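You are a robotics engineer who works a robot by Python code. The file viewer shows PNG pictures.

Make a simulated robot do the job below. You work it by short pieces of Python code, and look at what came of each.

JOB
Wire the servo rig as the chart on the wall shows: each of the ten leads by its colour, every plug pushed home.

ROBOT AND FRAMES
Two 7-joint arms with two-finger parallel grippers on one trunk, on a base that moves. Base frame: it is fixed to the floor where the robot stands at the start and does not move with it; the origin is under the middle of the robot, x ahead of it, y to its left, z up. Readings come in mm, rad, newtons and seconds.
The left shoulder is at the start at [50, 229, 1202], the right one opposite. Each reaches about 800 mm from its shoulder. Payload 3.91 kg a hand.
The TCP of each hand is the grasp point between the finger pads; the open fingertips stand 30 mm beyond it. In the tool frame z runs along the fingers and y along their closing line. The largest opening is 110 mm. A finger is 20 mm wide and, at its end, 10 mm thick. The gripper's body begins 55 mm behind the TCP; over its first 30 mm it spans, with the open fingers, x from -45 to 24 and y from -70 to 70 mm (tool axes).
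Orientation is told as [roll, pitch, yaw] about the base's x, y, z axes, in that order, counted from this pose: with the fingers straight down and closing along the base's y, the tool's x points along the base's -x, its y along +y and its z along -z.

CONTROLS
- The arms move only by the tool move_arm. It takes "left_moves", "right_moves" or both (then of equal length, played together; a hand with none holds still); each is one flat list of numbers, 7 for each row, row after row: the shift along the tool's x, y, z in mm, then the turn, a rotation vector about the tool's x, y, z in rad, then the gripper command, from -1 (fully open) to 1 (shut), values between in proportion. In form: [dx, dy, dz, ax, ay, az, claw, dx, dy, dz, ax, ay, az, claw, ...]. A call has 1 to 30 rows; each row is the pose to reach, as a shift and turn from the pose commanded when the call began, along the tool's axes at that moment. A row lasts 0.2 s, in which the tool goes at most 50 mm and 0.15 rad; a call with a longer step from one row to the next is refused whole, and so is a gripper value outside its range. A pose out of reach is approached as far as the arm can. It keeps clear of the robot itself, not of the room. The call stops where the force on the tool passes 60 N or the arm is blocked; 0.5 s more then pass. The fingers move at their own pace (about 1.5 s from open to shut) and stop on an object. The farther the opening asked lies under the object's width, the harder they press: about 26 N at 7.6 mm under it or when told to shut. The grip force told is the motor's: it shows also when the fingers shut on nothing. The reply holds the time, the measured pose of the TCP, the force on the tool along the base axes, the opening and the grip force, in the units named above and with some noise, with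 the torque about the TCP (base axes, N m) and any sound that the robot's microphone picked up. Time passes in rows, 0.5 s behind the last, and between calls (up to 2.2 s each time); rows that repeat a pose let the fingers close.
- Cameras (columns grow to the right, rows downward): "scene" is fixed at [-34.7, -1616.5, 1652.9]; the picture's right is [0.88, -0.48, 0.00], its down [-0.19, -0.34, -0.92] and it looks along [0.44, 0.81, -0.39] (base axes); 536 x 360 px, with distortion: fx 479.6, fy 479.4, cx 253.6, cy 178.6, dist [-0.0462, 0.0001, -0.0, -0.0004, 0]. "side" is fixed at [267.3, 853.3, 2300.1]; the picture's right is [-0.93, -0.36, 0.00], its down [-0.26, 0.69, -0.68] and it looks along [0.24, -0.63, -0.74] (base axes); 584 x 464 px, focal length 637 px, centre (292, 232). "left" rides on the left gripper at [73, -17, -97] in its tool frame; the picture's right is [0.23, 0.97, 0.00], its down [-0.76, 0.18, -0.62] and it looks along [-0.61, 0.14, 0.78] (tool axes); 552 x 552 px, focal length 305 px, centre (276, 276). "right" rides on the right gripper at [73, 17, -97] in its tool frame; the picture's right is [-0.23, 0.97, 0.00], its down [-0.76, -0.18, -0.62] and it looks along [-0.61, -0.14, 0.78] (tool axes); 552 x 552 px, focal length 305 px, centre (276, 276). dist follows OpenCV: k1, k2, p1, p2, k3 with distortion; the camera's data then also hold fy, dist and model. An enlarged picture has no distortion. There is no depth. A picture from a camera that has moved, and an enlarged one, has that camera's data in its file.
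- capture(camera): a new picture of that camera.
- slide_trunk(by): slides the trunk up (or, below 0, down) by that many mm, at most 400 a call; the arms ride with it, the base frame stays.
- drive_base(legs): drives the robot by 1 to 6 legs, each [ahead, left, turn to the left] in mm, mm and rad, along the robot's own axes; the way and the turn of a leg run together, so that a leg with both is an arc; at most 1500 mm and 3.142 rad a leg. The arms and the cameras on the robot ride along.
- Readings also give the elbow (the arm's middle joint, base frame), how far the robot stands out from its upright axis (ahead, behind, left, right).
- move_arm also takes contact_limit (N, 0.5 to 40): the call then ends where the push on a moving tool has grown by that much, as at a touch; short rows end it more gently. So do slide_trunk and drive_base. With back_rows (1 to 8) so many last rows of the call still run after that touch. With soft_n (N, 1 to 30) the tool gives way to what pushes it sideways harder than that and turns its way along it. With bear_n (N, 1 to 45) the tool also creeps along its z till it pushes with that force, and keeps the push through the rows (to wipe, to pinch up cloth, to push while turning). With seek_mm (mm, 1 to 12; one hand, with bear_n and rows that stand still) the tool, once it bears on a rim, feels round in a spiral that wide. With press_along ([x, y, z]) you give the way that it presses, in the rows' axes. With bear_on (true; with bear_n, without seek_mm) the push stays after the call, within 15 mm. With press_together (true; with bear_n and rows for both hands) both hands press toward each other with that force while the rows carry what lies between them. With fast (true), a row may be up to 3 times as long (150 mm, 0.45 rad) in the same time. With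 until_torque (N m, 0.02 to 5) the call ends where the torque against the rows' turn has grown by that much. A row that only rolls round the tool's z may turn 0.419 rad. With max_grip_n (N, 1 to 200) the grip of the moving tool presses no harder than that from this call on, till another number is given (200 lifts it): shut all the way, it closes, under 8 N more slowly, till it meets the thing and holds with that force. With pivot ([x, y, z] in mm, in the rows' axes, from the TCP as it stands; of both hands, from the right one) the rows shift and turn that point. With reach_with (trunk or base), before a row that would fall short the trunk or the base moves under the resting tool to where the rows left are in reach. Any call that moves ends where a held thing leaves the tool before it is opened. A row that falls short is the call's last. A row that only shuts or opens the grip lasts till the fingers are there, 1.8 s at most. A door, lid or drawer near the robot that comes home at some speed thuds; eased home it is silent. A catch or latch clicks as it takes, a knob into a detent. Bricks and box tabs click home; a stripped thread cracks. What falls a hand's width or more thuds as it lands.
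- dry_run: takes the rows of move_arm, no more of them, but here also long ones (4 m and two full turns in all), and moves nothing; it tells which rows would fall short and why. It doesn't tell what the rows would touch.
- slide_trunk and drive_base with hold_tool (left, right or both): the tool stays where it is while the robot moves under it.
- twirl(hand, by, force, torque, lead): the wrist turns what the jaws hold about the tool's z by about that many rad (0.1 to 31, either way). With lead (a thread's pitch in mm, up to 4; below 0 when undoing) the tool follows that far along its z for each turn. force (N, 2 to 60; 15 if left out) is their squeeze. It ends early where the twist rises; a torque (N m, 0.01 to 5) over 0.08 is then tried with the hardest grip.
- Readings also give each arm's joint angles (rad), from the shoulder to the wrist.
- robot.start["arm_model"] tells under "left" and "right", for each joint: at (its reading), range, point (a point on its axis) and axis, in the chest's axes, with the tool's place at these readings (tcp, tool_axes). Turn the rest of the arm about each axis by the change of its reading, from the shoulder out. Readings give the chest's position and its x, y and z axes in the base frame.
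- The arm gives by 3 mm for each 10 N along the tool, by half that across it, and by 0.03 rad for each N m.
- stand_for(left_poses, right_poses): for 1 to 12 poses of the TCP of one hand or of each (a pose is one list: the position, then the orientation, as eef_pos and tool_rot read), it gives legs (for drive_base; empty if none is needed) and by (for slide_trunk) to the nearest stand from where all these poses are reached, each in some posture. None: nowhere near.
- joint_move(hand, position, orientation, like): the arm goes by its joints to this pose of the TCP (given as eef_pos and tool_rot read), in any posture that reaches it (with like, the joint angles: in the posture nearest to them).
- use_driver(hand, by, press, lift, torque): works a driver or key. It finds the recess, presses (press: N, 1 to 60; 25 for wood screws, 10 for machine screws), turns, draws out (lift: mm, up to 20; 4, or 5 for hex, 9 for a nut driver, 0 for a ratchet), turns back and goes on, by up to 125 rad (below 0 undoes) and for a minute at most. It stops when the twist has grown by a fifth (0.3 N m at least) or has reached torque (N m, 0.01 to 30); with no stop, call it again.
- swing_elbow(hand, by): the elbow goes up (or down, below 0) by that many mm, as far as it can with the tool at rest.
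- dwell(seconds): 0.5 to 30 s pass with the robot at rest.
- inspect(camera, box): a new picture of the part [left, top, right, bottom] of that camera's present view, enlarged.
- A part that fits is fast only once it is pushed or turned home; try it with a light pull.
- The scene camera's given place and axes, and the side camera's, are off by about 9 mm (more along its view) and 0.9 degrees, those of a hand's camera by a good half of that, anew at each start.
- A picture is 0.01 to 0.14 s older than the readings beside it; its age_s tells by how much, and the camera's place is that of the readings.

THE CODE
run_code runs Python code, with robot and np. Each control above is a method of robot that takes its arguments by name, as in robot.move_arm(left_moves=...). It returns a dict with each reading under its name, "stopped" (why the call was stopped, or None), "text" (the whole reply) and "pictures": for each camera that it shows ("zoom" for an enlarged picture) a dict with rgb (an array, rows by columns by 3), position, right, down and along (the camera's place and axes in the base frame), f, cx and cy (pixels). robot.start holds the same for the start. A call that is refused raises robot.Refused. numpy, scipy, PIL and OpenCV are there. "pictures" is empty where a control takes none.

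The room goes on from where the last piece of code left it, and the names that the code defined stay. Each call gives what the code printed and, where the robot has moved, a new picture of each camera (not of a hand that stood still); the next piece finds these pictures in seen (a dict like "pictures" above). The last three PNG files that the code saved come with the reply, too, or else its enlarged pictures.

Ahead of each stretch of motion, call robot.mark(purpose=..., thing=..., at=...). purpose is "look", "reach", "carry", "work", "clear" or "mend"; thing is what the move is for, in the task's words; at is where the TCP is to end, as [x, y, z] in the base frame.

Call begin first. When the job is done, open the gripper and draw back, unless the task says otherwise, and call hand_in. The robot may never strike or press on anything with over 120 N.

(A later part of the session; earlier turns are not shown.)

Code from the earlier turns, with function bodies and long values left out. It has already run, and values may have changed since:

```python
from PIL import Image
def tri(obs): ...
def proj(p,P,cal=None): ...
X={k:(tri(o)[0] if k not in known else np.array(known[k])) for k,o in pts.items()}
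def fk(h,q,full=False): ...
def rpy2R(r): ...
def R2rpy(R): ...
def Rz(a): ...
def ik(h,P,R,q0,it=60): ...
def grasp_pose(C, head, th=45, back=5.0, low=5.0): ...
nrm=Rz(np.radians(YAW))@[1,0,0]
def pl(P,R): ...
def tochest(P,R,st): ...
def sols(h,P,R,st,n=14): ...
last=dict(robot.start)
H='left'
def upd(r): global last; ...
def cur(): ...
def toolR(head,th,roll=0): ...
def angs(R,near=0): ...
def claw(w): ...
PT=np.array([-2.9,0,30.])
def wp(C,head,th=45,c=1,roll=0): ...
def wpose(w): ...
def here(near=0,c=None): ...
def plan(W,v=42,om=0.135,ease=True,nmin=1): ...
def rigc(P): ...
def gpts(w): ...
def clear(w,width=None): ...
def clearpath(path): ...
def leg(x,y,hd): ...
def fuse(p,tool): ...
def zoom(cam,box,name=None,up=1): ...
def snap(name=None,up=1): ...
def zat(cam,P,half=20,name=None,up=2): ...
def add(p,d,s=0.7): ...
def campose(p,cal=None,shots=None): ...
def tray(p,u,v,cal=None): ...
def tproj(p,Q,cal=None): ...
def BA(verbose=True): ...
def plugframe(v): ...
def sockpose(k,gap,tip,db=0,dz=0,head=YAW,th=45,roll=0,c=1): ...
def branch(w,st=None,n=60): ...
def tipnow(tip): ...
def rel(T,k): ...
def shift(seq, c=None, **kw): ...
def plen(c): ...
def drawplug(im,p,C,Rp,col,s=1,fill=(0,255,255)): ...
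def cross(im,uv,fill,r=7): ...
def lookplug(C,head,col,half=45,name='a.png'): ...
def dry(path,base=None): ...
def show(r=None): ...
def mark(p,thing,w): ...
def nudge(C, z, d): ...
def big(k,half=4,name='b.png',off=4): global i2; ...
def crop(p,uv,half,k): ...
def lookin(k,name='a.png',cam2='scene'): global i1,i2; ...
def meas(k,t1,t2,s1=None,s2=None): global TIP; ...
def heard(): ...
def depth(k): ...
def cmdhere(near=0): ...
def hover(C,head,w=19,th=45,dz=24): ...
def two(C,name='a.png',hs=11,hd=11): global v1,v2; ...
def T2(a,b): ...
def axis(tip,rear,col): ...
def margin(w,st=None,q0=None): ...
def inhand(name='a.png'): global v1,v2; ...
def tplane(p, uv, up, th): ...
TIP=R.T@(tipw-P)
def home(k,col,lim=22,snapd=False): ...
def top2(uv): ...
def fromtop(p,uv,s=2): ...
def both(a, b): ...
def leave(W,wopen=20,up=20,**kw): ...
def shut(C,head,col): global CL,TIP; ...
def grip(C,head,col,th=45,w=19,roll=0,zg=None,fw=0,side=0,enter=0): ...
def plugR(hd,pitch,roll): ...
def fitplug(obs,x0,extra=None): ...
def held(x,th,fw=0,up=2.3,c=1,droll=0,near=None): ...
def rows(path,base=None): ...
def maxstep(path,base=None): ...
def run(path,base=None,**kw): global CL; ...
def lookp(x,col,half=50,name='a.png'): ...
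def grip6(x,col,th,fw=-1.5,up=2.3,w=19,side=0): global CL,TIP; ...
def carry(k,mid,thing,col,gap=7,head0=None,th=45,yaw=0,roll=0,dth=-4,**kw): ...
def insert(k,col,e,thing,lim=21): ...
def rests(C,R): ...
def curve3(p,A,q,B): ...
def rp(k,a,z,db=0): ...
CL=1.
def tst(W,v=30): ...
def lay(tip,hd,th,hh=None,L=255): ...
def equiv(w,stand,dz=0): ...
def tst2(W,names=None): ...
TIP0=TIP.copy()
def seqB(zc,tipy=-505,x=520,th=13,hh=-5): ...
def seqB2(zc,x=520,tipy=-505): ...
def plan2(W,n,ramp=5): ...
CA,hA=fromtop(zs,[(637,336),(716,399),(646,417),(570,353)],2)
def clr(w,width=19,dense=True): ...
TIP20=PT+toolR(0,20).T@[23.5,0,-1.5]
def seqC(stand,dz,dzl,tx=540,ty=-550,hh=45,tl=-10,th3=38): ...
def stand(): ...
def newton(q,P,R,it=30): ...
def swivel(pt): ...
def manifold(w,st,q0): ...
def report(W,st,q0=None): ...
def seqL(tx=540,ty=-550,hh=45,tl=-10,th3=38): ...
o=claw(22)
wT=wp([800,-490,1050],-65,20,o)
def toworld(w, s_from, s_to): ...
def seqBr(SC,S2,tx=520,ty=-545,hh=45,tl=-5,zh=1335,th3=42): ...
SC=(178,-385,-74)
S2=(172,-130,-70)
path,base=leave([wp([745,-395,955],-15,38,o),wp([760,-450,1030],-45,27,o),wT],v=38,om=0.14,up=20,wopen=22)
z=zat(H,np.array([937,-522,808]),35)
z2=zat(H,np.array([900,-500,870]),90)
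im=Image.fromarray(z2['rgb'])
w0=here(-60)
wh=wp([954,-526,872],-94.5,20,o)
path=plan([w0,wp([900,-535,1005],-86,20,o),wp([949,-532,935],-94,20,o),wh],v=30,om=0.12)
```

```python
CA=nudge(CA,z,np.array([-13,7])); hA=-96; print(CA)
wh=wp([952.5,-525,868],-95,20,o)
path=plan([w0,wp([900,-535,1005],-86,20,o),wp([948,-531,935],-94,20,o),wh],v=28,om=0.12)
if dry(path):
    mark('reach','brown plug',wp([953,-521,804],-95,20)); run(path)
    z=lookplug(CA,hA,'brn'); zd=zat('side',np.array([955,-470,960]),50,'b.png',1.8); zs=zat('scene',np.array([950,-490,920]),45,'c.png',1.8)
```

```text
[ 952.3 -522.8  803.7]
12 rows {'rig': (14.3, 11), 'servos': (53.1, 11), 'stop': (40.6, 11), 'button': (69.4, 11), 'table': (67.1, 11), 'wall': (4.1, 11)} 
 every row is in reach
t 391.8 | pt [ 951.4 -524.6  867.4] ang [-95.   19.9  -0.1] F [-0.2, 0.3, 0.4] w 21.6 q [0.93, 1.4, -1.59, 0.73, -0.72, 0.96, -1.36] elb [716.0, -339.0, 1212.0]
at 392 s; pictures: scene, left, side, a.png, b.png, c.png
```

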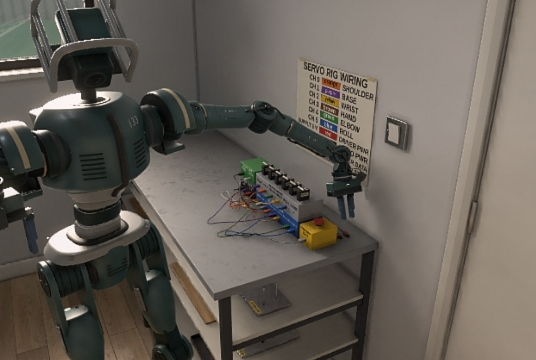

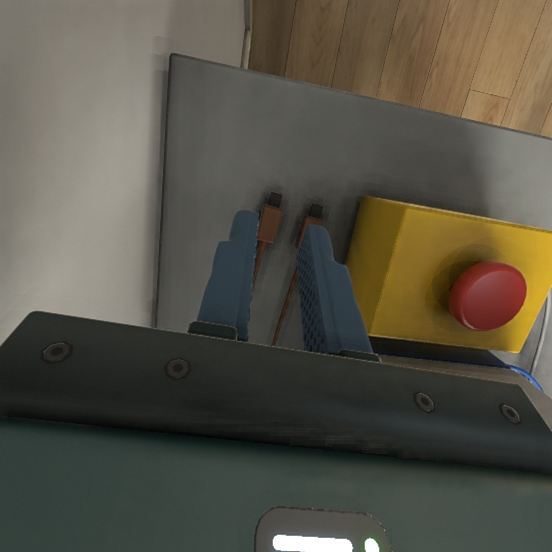

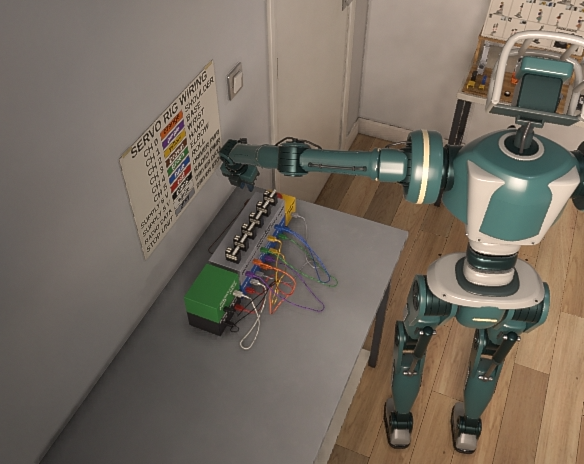

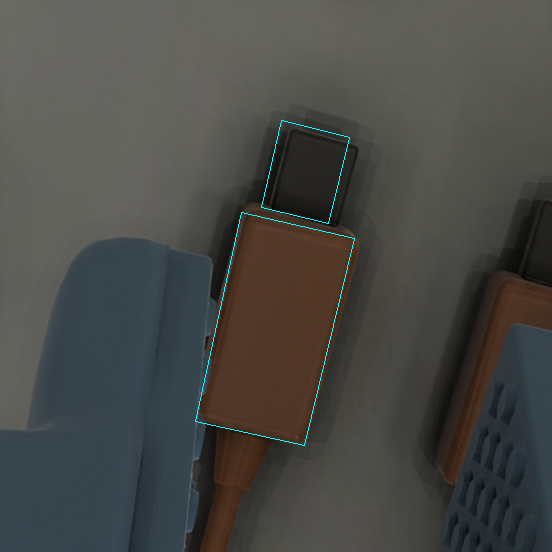

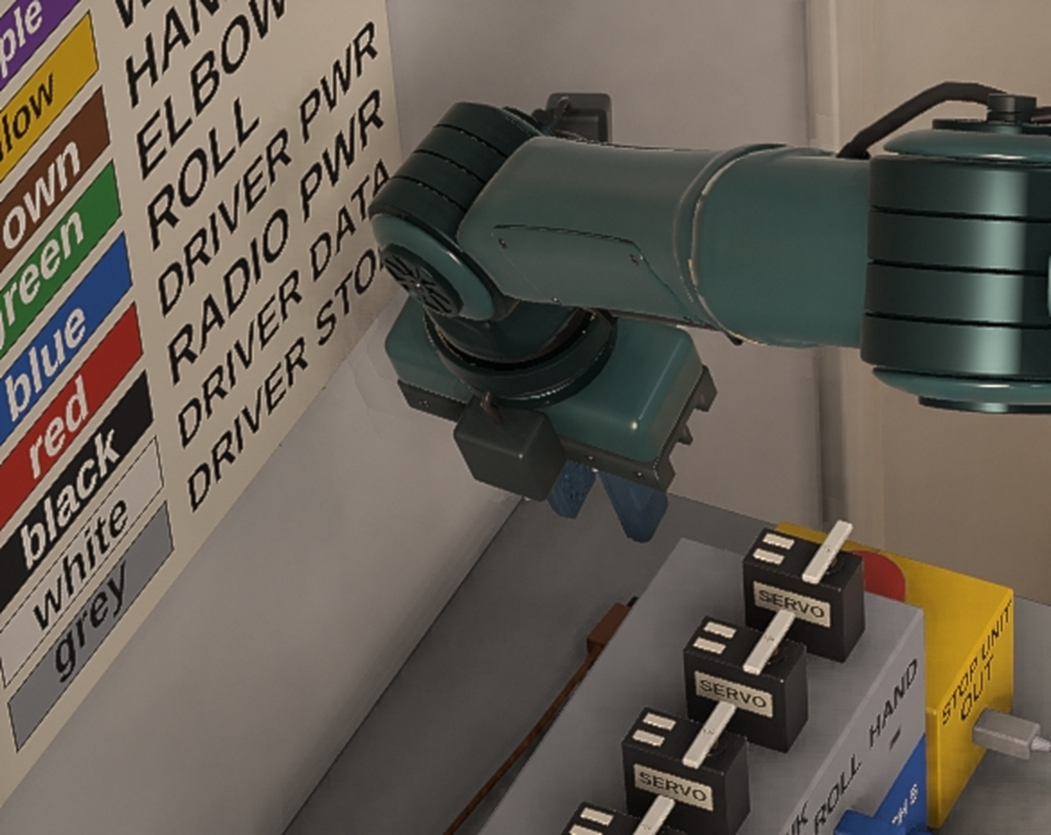

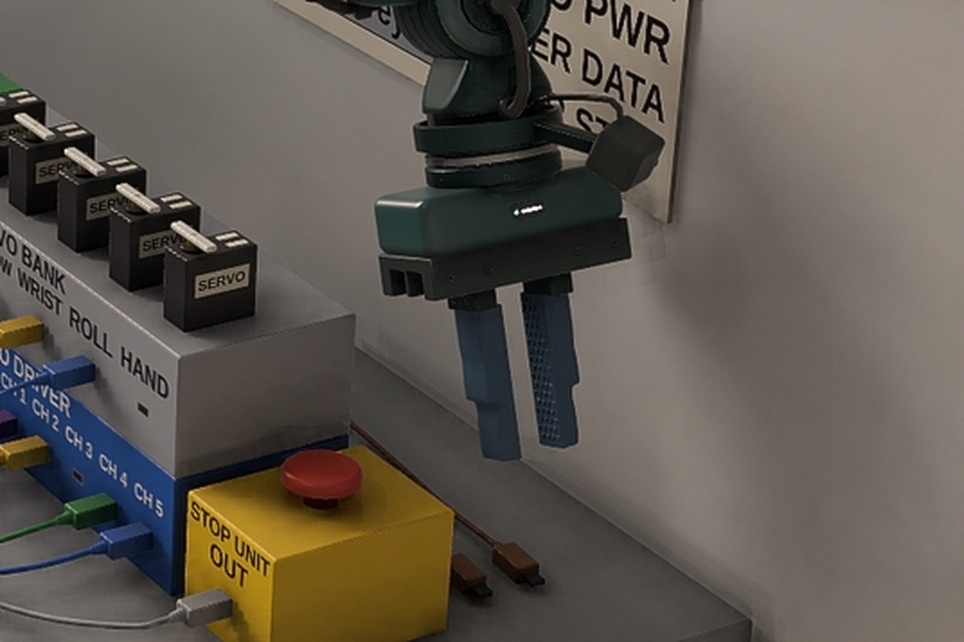

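```python
CA=nudge(CA,z,np.array([2,-2])); hd=-95.8
f=Rz(np.radians(hd))@[1,0,0]; w0=here(hd); w1=wp([*(CA-3.3*f+[1.2,0,0])[:2],803.3],hd,20,CL); wm=w1.copy(); wm[2]=850; wa=w1.copy(); wa[2]=810
path=np.vstack([plan([w0,wm,wa],v=5,ease=False),plan([wa,w1],v=2.5,ease=False)]); print(clr(w1,22))
if dry(path):
    mark('reach','brown plug',w1); r=run(path,contact_limit=4)
    z=lookplug(CA,hA,'brn'); zs=zat('scene',np.array([945,-500,850]),28,'b.png',1.8)
```

```text
{'rig': 10.4, 'servos': 50.1, 'stop': 15.9, 'button': 40.9, 'table': 2.4, 'wall': 2.1}
15 rows {'rig': (9.8, 1), 'servos': (50.1, 14), 'stop': (16.4, 14), 'button': (40.9, 14), 'table': (2.4, 14), 'wall': (2.1, 3)} 
 every row is in reach
t 395.1 | pt [ 954.  -520.1  803. ] ang [-95.6  20.1  -0.1] F [-0.7, -0.6, 0.3] w 21.6 q [0.74, 1.14, -1.54, 0.32, -0.54, 1.02, -1.58] elb [703.0, -389.0, 1148.0]
at 395 s; pictures: scene, left, side, a.png, b.png
```

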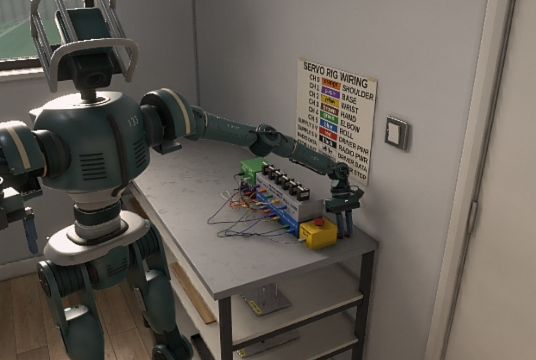

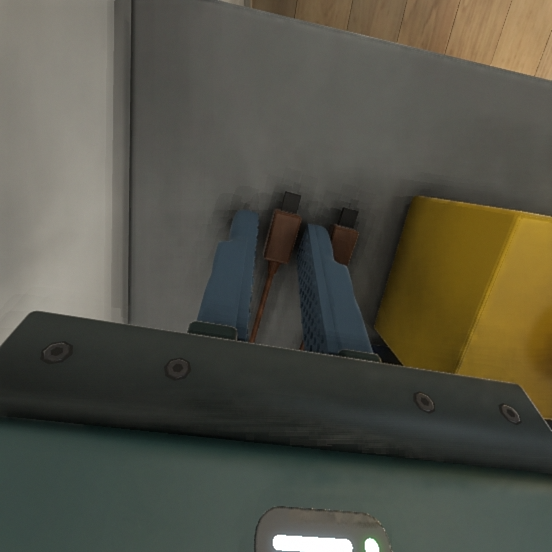

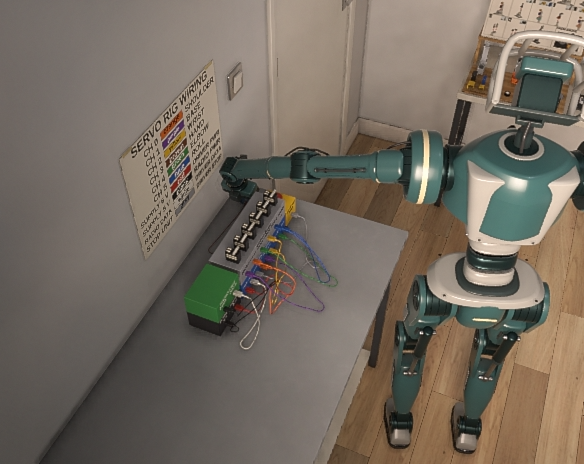

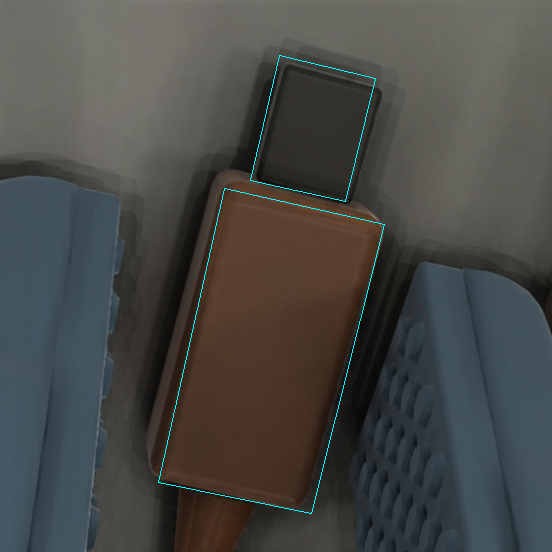

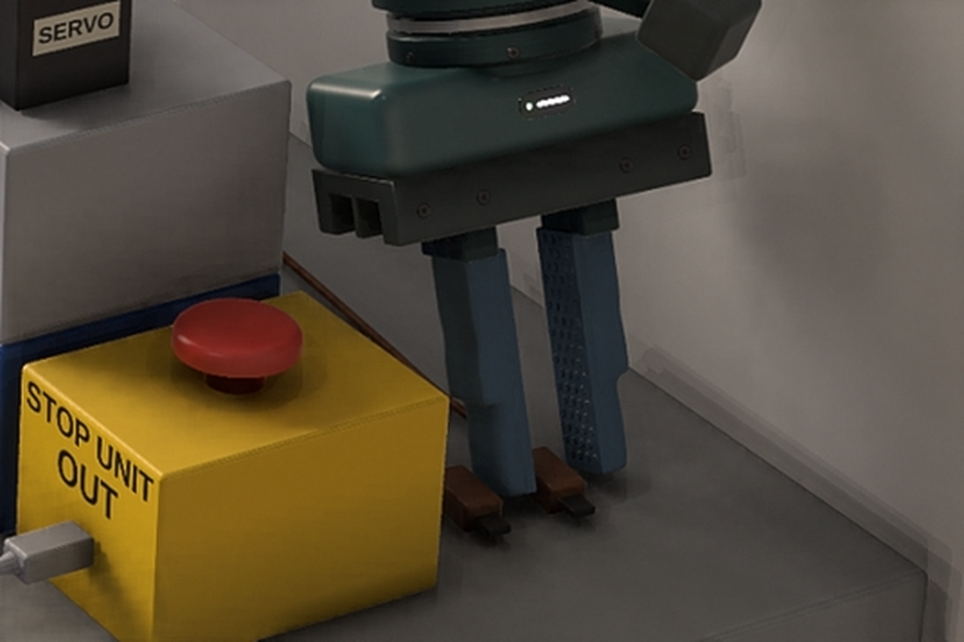

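```python
if shut(CA,hd,'brn'):
    TIPA=TIP.copy(); print('tip in plug frame',toolR(0,20)@(TIP-PT))
    zg=zat(H,CA,45,'a.png',1)
    w0=here(hd); w1=w0.copy(); w1[2]=875
    Wu=[w0,w1,wp([945,-535,980],-90,22),wp([932,-565,1130],-72,30),wp([926,-590,1345],-45,40)]
    path=plan2(Wu,28,5)
    if dry(path):
        mark('carry','brown lead',Wu[-1]); run(path)
        zs=zat('scene',np.array([925,-570,900]),45,'b.png',1.8); zd=zat('side',np.array([925,-570,900]),45,'c.png',1.5)
```

```text
t 396.0 | pt [ 954.1 -520.2  802.9] ang [-96.   20.1  -0.1] F [-0.7, -0.1, 0.9] w 11.6 q [0.75, 1.13, -1.53, 0.3, -0.54, 1.03, -1.6] elb [701.0, -387.0, 1146.0]
tip from PT [22.2 -0.2 10.4]
tip in plug frame [24.5 -0.2 -0. ]
28 rows {'rig': (11.3, 0), 'servos': (52.3, 0), 'stop': (19.6, 0), 'button': (42.0, 0), 'table': (6.5, 0), 'wall': (1.2, 0)} 
 every row is in reach
t 402.1 | pt [ 924.3 -590.1 1344.3] ang [-45.   40.2   0.3] F [0.6, -0.3, 1.1] w 11.6 q [1.67, 1.42, -0.72, 1.34, -2.05, 1.81, 0.18] elb [717.0, -337.0, 1279.0]
at 403 s; pictures: scene, left, side, a.png, b.png, c.png
```

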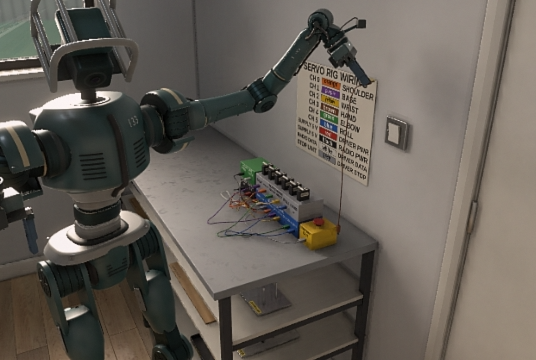

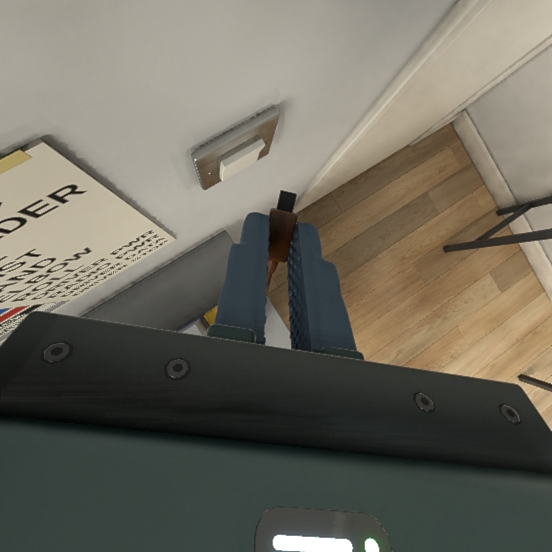

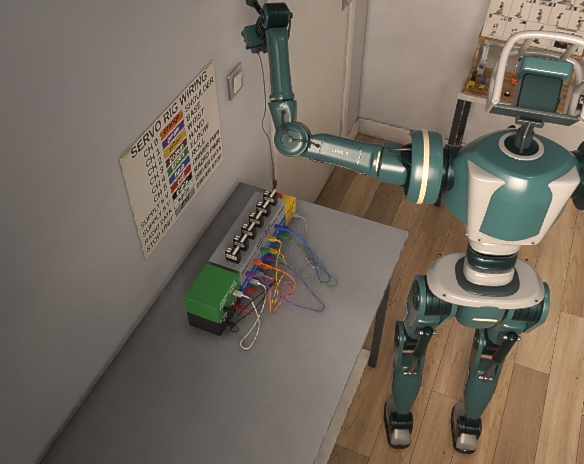

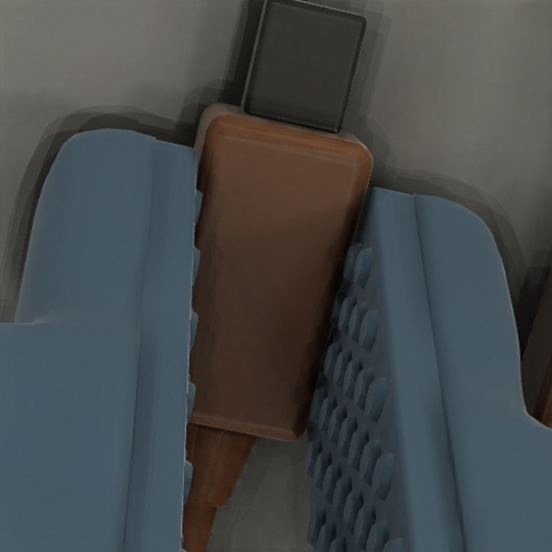

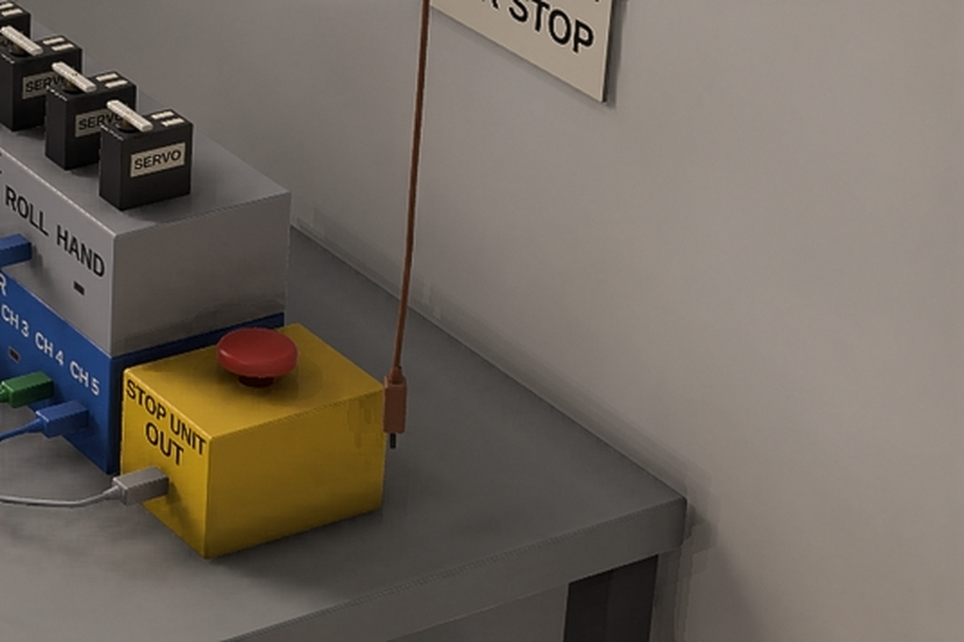

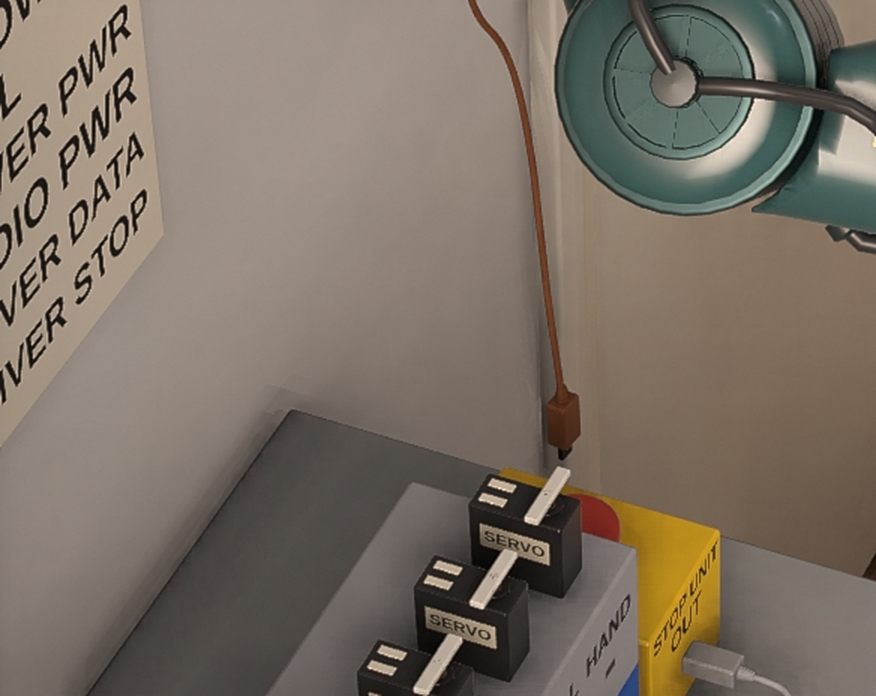

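```python
Bt,res=tri([(zs,393/1.8,447/1.8),(zd,563/1.5,460/1.5)]); print(Bt,res,here(-45))
im=Image.new('RGB',(1104,552))
v1=zat('scene',Bt+[0,0,15],14); v2=zat('side',Bt+[0,0,15],16)
im.paste(Image.fromarray(v1['rgb']).resize((822,552),Image.LANCZOS).crop((135,0,687,552)),(0,0)); im.paste(Image.fromarray(v2['rgb']).resize((695,552),Image.LANCZOS).crop((71,0,623,552)),(552,0)); im.save('a.png')
z=zat('side',np.array([900,-570,1100]),100,'b.png',1.5); z2=zat('scene',np.array([900,-570,1100]),90,'c.png',1.8)
```

```text
[ 873.7 -573.9  849.8] [0.2, 0.2] [ 924.3 -590.1 1344.3  -45.    40.2    0.3    1. ]
at 404 s; pictures: a.png, b.png, c.png
```

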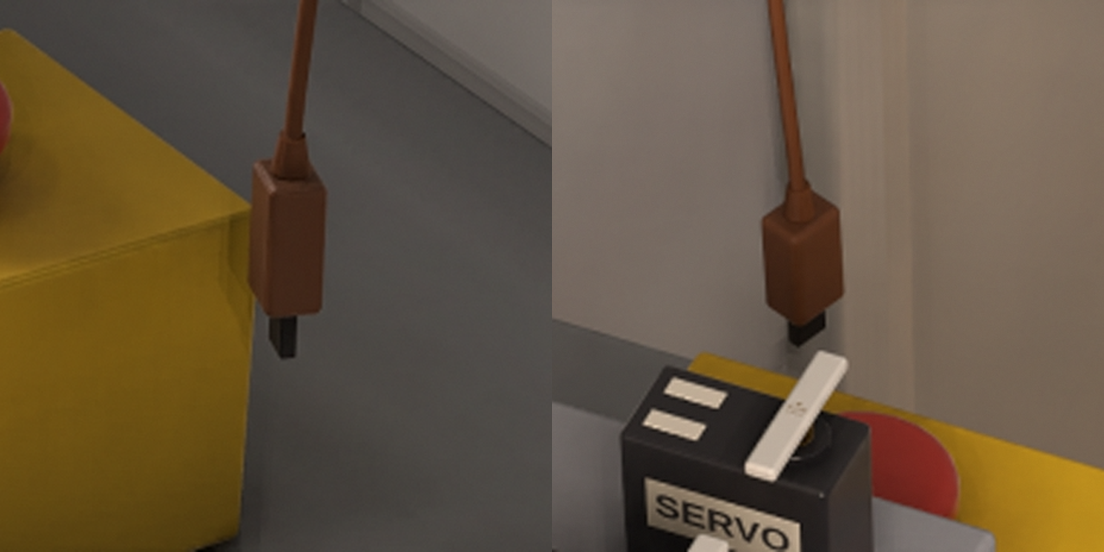

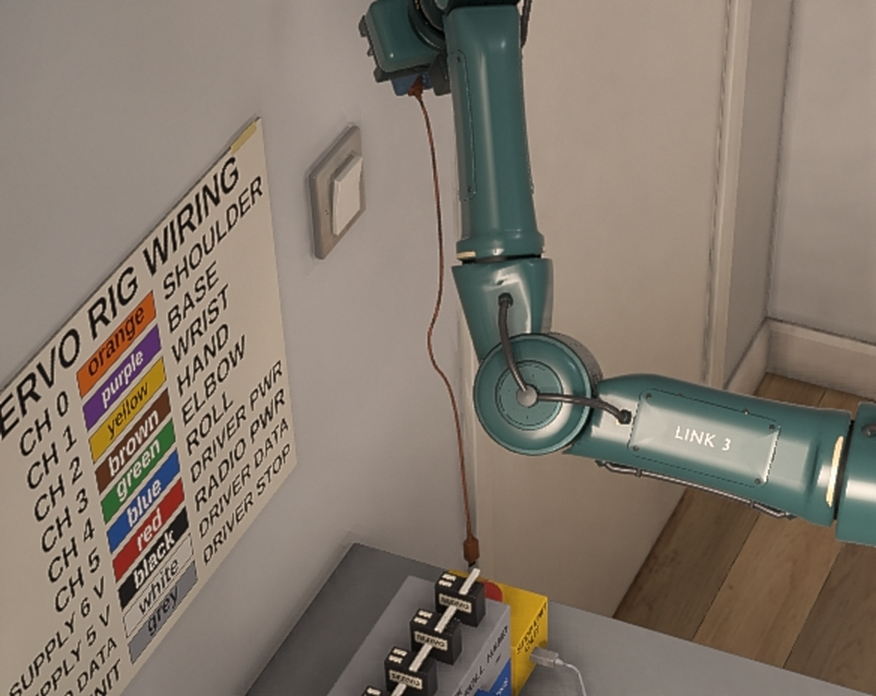

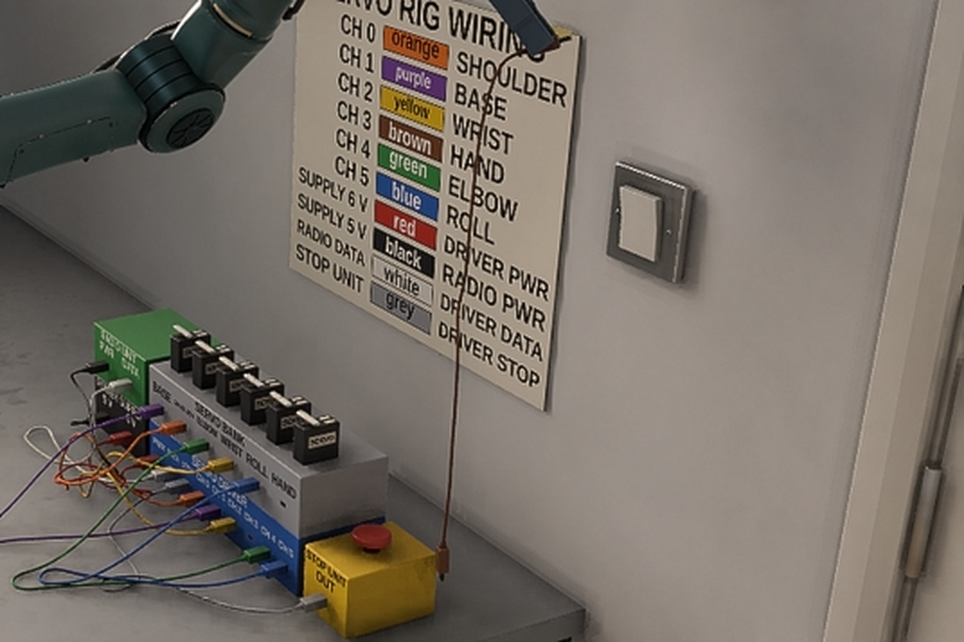

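```python
SCn=stand()[:3]
Td=wp([500,-498,1322],45,0); Pd=toworld(Td,S2,SCn); print(Pd)
w0=here(-45)
Wc=[w0,wp([880,-650,1345],-35,34),wp([720,-750,1335],0,18),Pd]
path=plan2(Wc,26,7); dry(path); print(np.linalg.norm(np.diff(path[:,:3],axis=0),axis=1).max())
def layB(tx,ty,hh=45):
    return [wp([tx+4,ty+12,1280],hh,0),wp([tx+23,ty+60,1225],hh,0),wp([tx+62,ty+143,1090],hh-3,5),wp([640,-360,985],20,12),wp([715,-408,930],2,17),sockpose('HAND',8,TIPA,th=20)]
rest=[wp([700,-450,940],-20,25),wp([550,-500,880],-80,30),wp([492,-523,807],-110,45),wp([550,-500,880],-80,30),wp([680,-380,900],-25,33),sockpose('CH3',8,TIP0,th=43)]
print(tst2(Wc[1:]+[equiv(w,S2) for w in layB(500,-498)+rest]))
report([Td]+layB(500,-498)+rest,(*S2,1259),q0=np.array([2.3,0.5,-2.1,1.2,-0.9,1.6,2.4]));
```

```text
[ 480.9 -772.1 1322.    41.4    0.     0.     1. ]
26 rows {'rig': (426.0, 0), 'servos': (394.9, 0), 'stop': (476.3, 0), 'button': (457.4, 0), 'table': (541.3, 0), 'wall': (80.1, 0)} 
 every row is in reach
25.35014789285776
every row is in reach
[ 500 -498 1322   45    0    0] ok 5..57 best 0.30 (j3) at 39 [ 2.6  0.5 -2.3  1.4 -0.7  1.7  2.6]
[ 504 -486 1280   45    0    0] ok -3..54 best 0.30 (j7) at 36 [ 2.6  0.5 -2.3  1.5 -0.8  1.6  2.7]
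[ 523 -438 1225   45    0    0] ok 2..41 best 0.21 (j7) at 29 [ 2.6  0.7 -2.3  1.8 -0.9  1.5  2.8]
[ 562 -355 1090   42    5    0] ok -16..24 best 0.11 (j7) at 18 [ 2.4  1.1 -2.4  2.2 -1.3  1.5  2.9]
[ 640 -360  985   20   12    0] ok -24..25 best 0.43 (j4) at 13 [ 1.9  1.2 -2.1  2.1 -1.8  1.4  2.4]
[ 715 -408  930    2   17    0] ok -58..34 best 0.67 (j6) at 12 [ 1.5  1.2 -1.9  1.8 -2.   1.3  2. ]
[ 763 -429  888   -2   20    0] ok -52..40 best 0.78 (j6) at 12 [ 1.3  1.1 -1.7  1.5 -2.1  1.2  1.8]
[ 700 -450  940  -20   25    0] ok -51..34 best 0.67 (j4) at 10 [ 1.5  1.1 -1.8  1.8 -2.2  1.3  1.8]
[ 550 -500  880  -80   30    0] ok -70..38 best 0.38 (j5) at 9 [ 1.2  1.  -1.8  2.  -2.5  0.9  1.2]
[ 492 -523  807 -110   45    0] ok -100..10 best 0.51 (j5) at -36 [ 0.1  0.7 -0.6  1.7 -2.4  0.7 -0.2]
[ 550 -500  880  -80   30    0] ok -71..37 best 0.38 (j5) at 9 [ 1.2  1.  -1.8  2.  -2.5  0.9  1.2]
[ 680 -380  900  -25   33    0] ok -26..29 best 0.32 (j5) at 22 [ 1.6  1.2 -2.2  2.1 -2.5  1.2  2.1]
[ 768 -370  824   -2   43    0] ok -1..45 best 0.29 (j5) at 31 [ 1.3  1.  -2.2  1.7 -2.6  1.3  2.4]
at 404 s; pictures: scene, side
```

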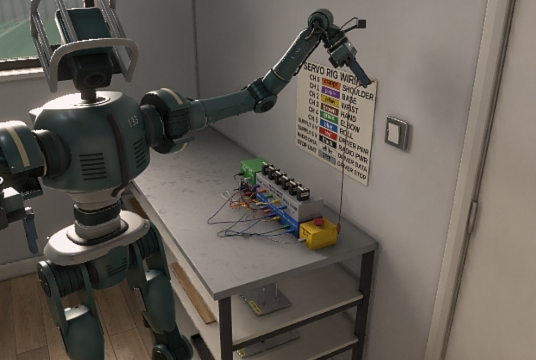

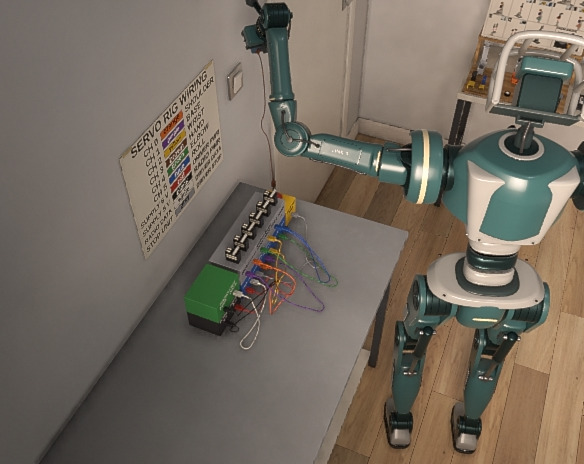

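```python
mark('carry','brown lead',Td); r=run(path)
if not r['stopped']:
    r=upd(robot.drive_base(legs=[leg(*S2)])); show(); print(r['stopped'],stand())
    zs=zat('scene',np.array([485,-540,860]),40,'a.png',1.8); zd=zat('side',np.array([485,-540,860]),45,'b.png',1.5)
```

```text
t 409.3 | pt [ 482.9 -772.8 1327. ] ang [41.4 -0.3 -0.1] F [0.1, -0.1, 0.0] w 11.6 q [2.44, 0.54, -1.99, 1.36, -0.87, 1.8, 2.75] elb [602.0, -501.0, 1464.0]
t 411.6 | pt [ 499.1 -486.8 1325.8] ang [45.3 -0.2  0. ] F [-0.4, -0.4, -0.4] w 11.6 q [2.44, 0.54, -1.99, 1.36, -0.87, 1.8, 2.75] elb [600.0, -213.0, 1463.0]
None (167.1, -121.8, np.float64(-69.90085100596043), 1257.1)
at 412 s; pictures: scene, right, left, side, a.png, b.png
```

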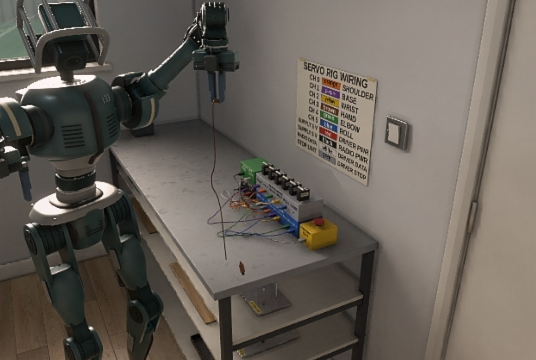

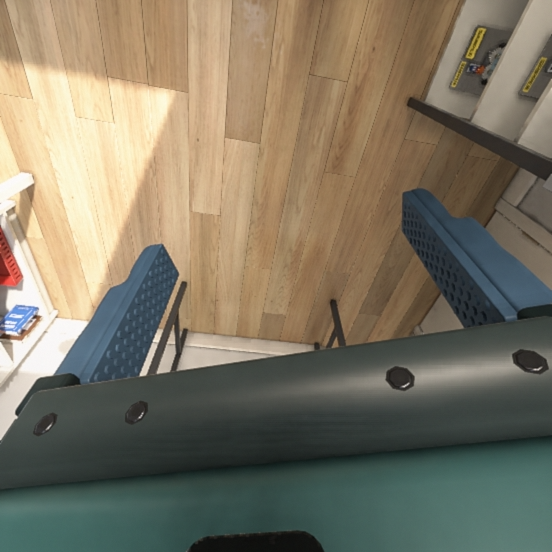

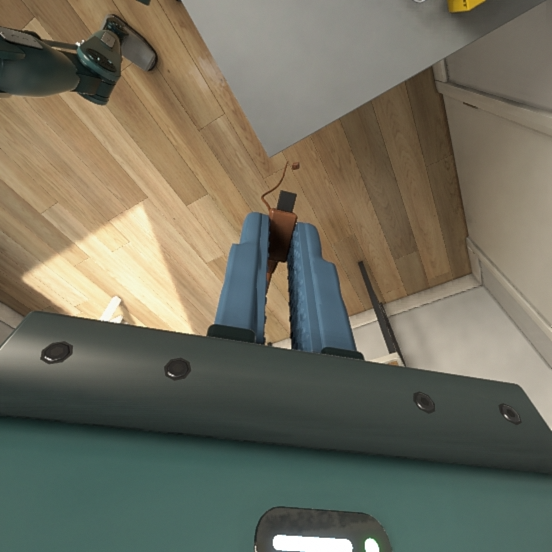

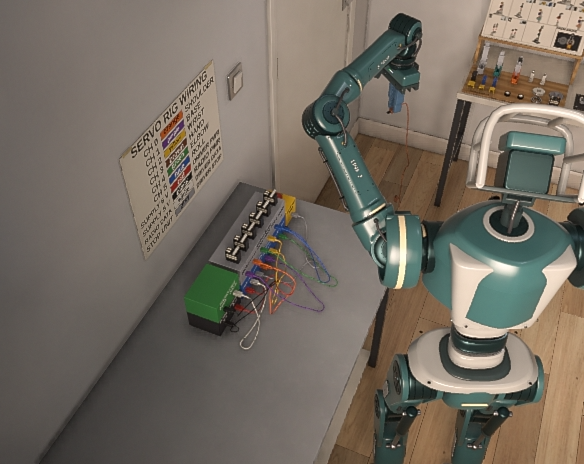

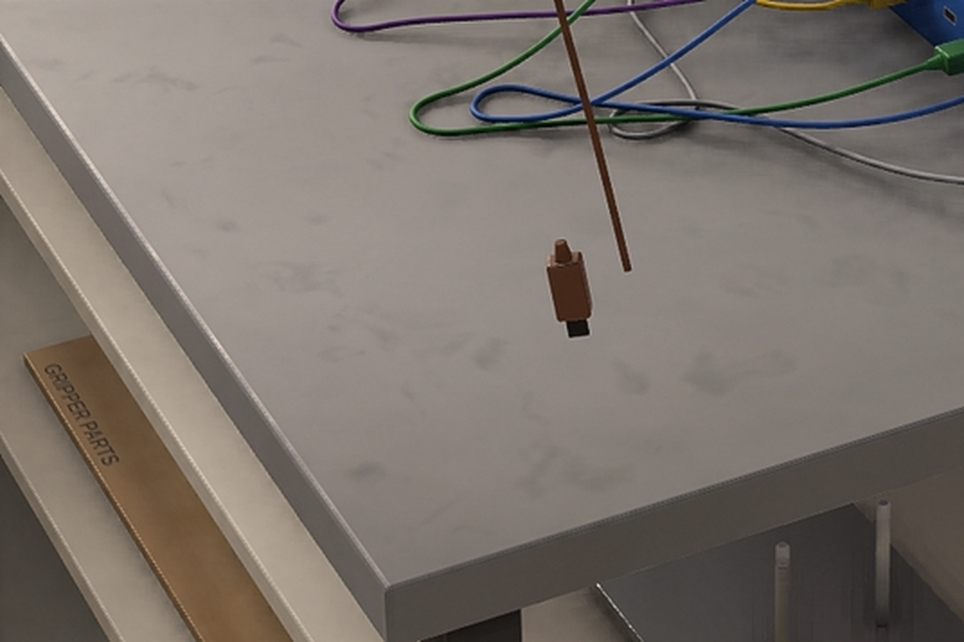

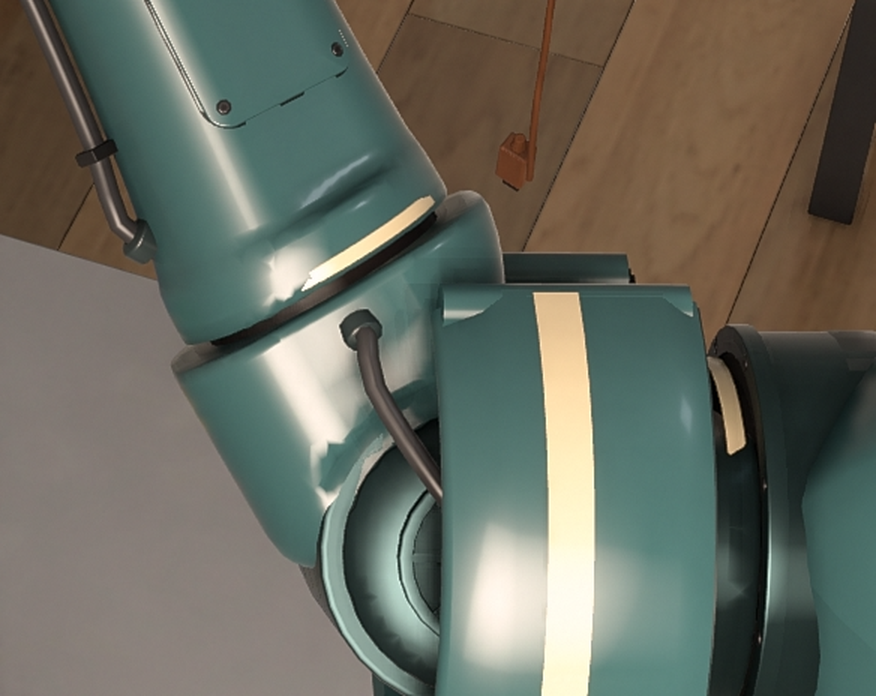

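```python
r=upd(robot.dwell(seconds=8)); show()
def lookB(Pc,n=3,half=30):
    ims=[]; out=[]
    for i in range(n):
        a=zat('scene',Pc,half); out.append(a); ims.append(Image.fromarray(a['rgb']))
    w_,h_=ims[0].size; im=Image.new('RGB',(w_*2,h_*((n+1)//2)))
    for i,a in enumerate(ims): im.paste(a,((i%2)*w_,(i//2)*h_))
    im.save('a.png'); return out
L=lookB(np.array([485,-535,860]),4)
z=zat(H,np.array([485,-535,860]),60,'b.png',1.3)
```

```text
t 422.4 | pt [ 499.2 -486.9 1325.6] ang [45.3 -0.2  0. ] F [-0.4, -0.2, 0.1] w 11.5 q [2.44, 0.54, -1.99, 1.36, -0.87, 1.8, 2.75] elb [595.0, -213.0, 1465.0]
at 423 s; pictures: scene, side, a.png, b.png
```

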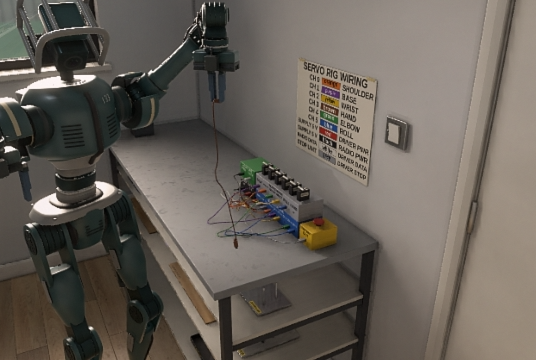

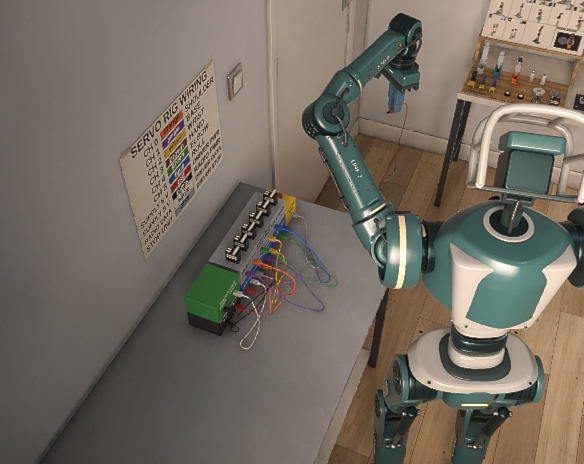

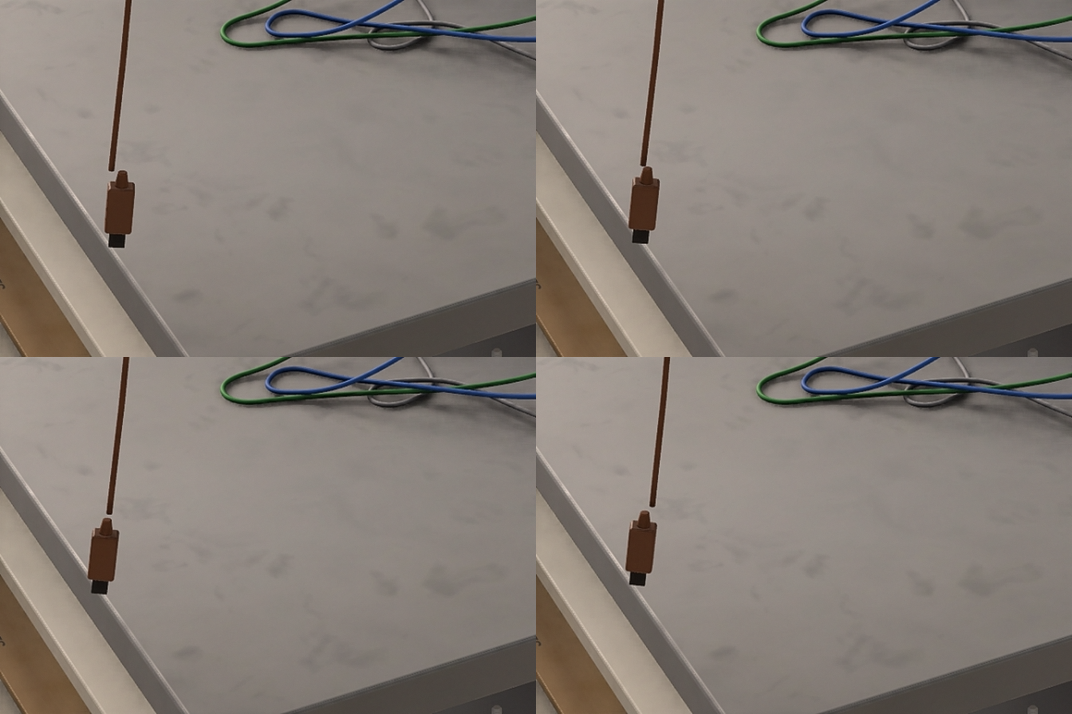

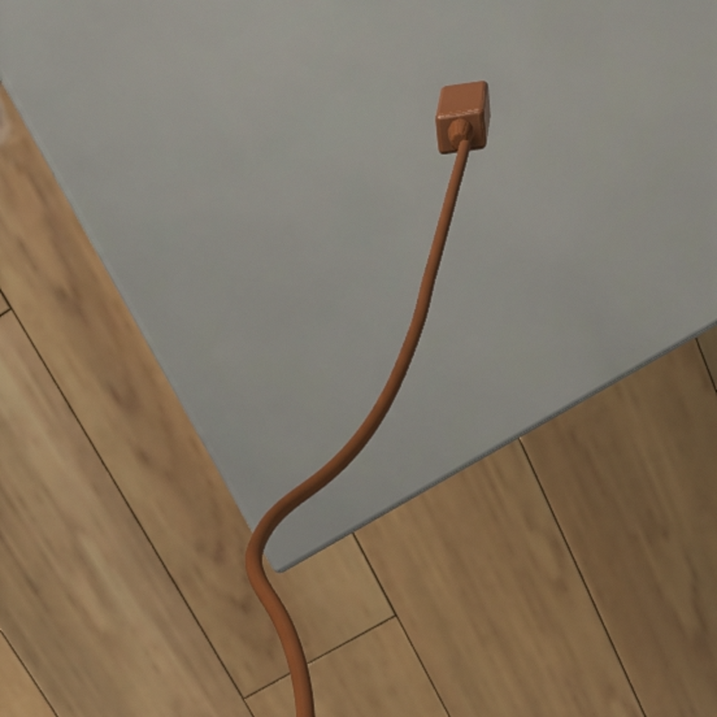

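```python
def envelope(n=14,name='a.png'):
    F=[];T=[]
    for i in range(n):
        z=zoom(H,[215,40,375,200]); F.append(z['rgb'].astype(int))
    F=np.array(F); red=F[...,0]-F[...,2]; k=red.argmax(0); C_=np.take_along_axis(F,k[None,...,None],0)[0]
    Image.fromarray(C_.astype(np.uint8)).resize((1104,1104),Image.LANCZOS).save(name); return z
r=upd(robot.dwell(seconds=15)); z=envelope(); print(last['time_s'] if 'time_s' in last else '')
```

```text
440.7
at 441 s; pictures: scene, side, a.png
```

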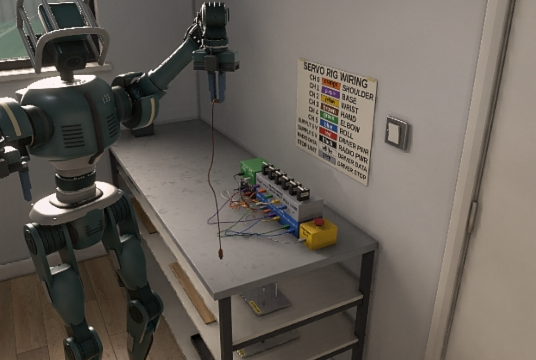

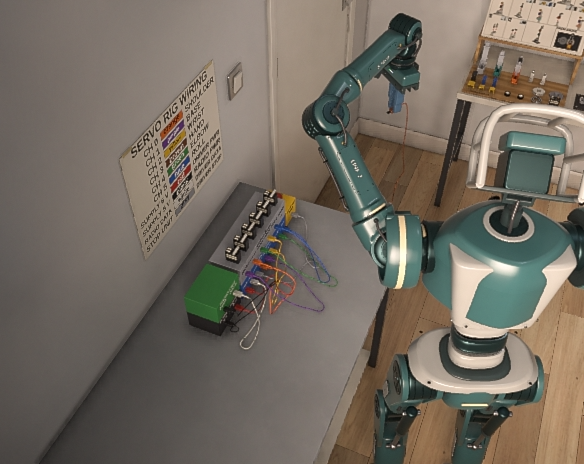

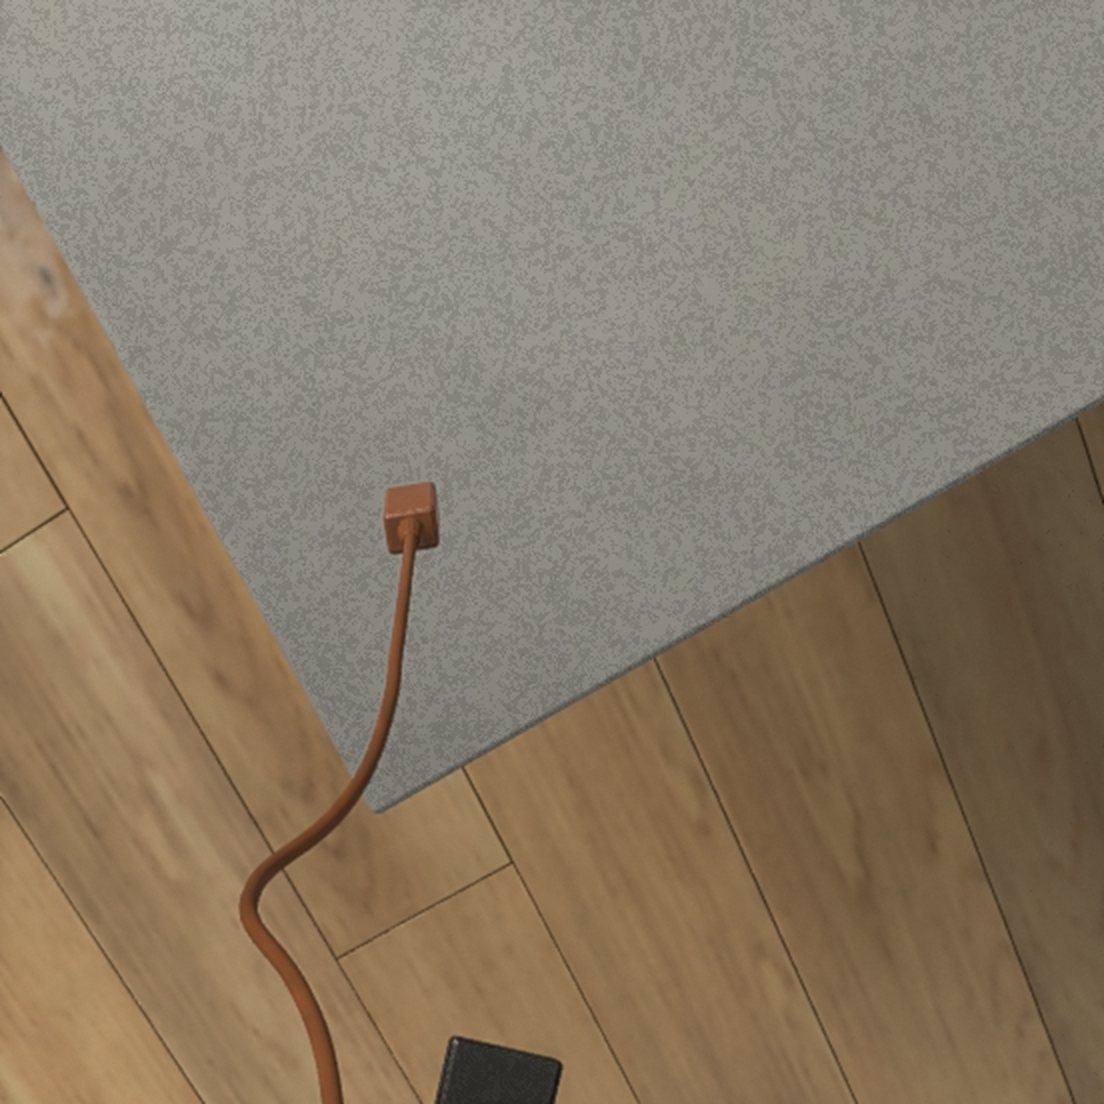

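```python
def blob(z):
    a=z['rgb'].astype(int); m=((a[...,0]-a[...,1])>18)&(a[...,0]<150)&(a[...,1]<85)
    import cv2
    m=cv2.morphologyEx(m.astype(np.uint8),cv2.MORPH_OPEN,np.ones((13,13),np.uint8)); v,u=np.nonzero(m); return (round(u.mean(),1),round(v.mean(),1)) if len(u) else None
Pc=np.array([470,-520,865]); out=[]
for i in range(24):
    zs=zat('scene',Pc,22); out.append(blob(zs))
print(out)
Image.fromarray(zs['rgb']).resize((1072,714),Image.LANCZOS).save('a.png')
z=zoom(H,[245,85,305,145],'b.png',1.4)
```

```text
[(np.float64(237.7), np.float64(183.2)), (np.float64(242.4), np.float64(179.5)), (np.float64(230.0), np.float64(189.0)), (np.float64(240.2), np.float64(180.7)), (np.float64(231.8), np.float64(187.0)), (np.float64(232.2), np.float64(186.9)), (np.float64(229.0), np.float64(189.1)), (np.float64(233.8), np.float64(185.9)), (np.float64(230.0), np.float64(188.5)), (np.float64(229.5), np.float64(188.9)), (np.float64(240.1), np.float64(180.9)), (np.float64(238.1), np.float64(182.3)), (np.float64(230.6), np.float64(188.1)), (np.float64(240.2), np.float64(180.7)), (np.float64(233.1), np.float64(186.3)), (np.float64(243.4), np.float64(178.5)), (np.float64(244.6), np.float64(177.5)), (np.float64(237.9), np.float64(182.5)), (np.float64(232.0), np.float64(186.9)), (np.float64(238.3), np.float64(182.2)), (np.float64(232.3), np.float64(187.0)), (np.float64(231.2), np.float64(187.7)), (np.float64(234.5), np.float64(185.5)), (np.float64(233.1), np.float64(186.0))]
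at 441 s; pictures: a.png, b.png
```

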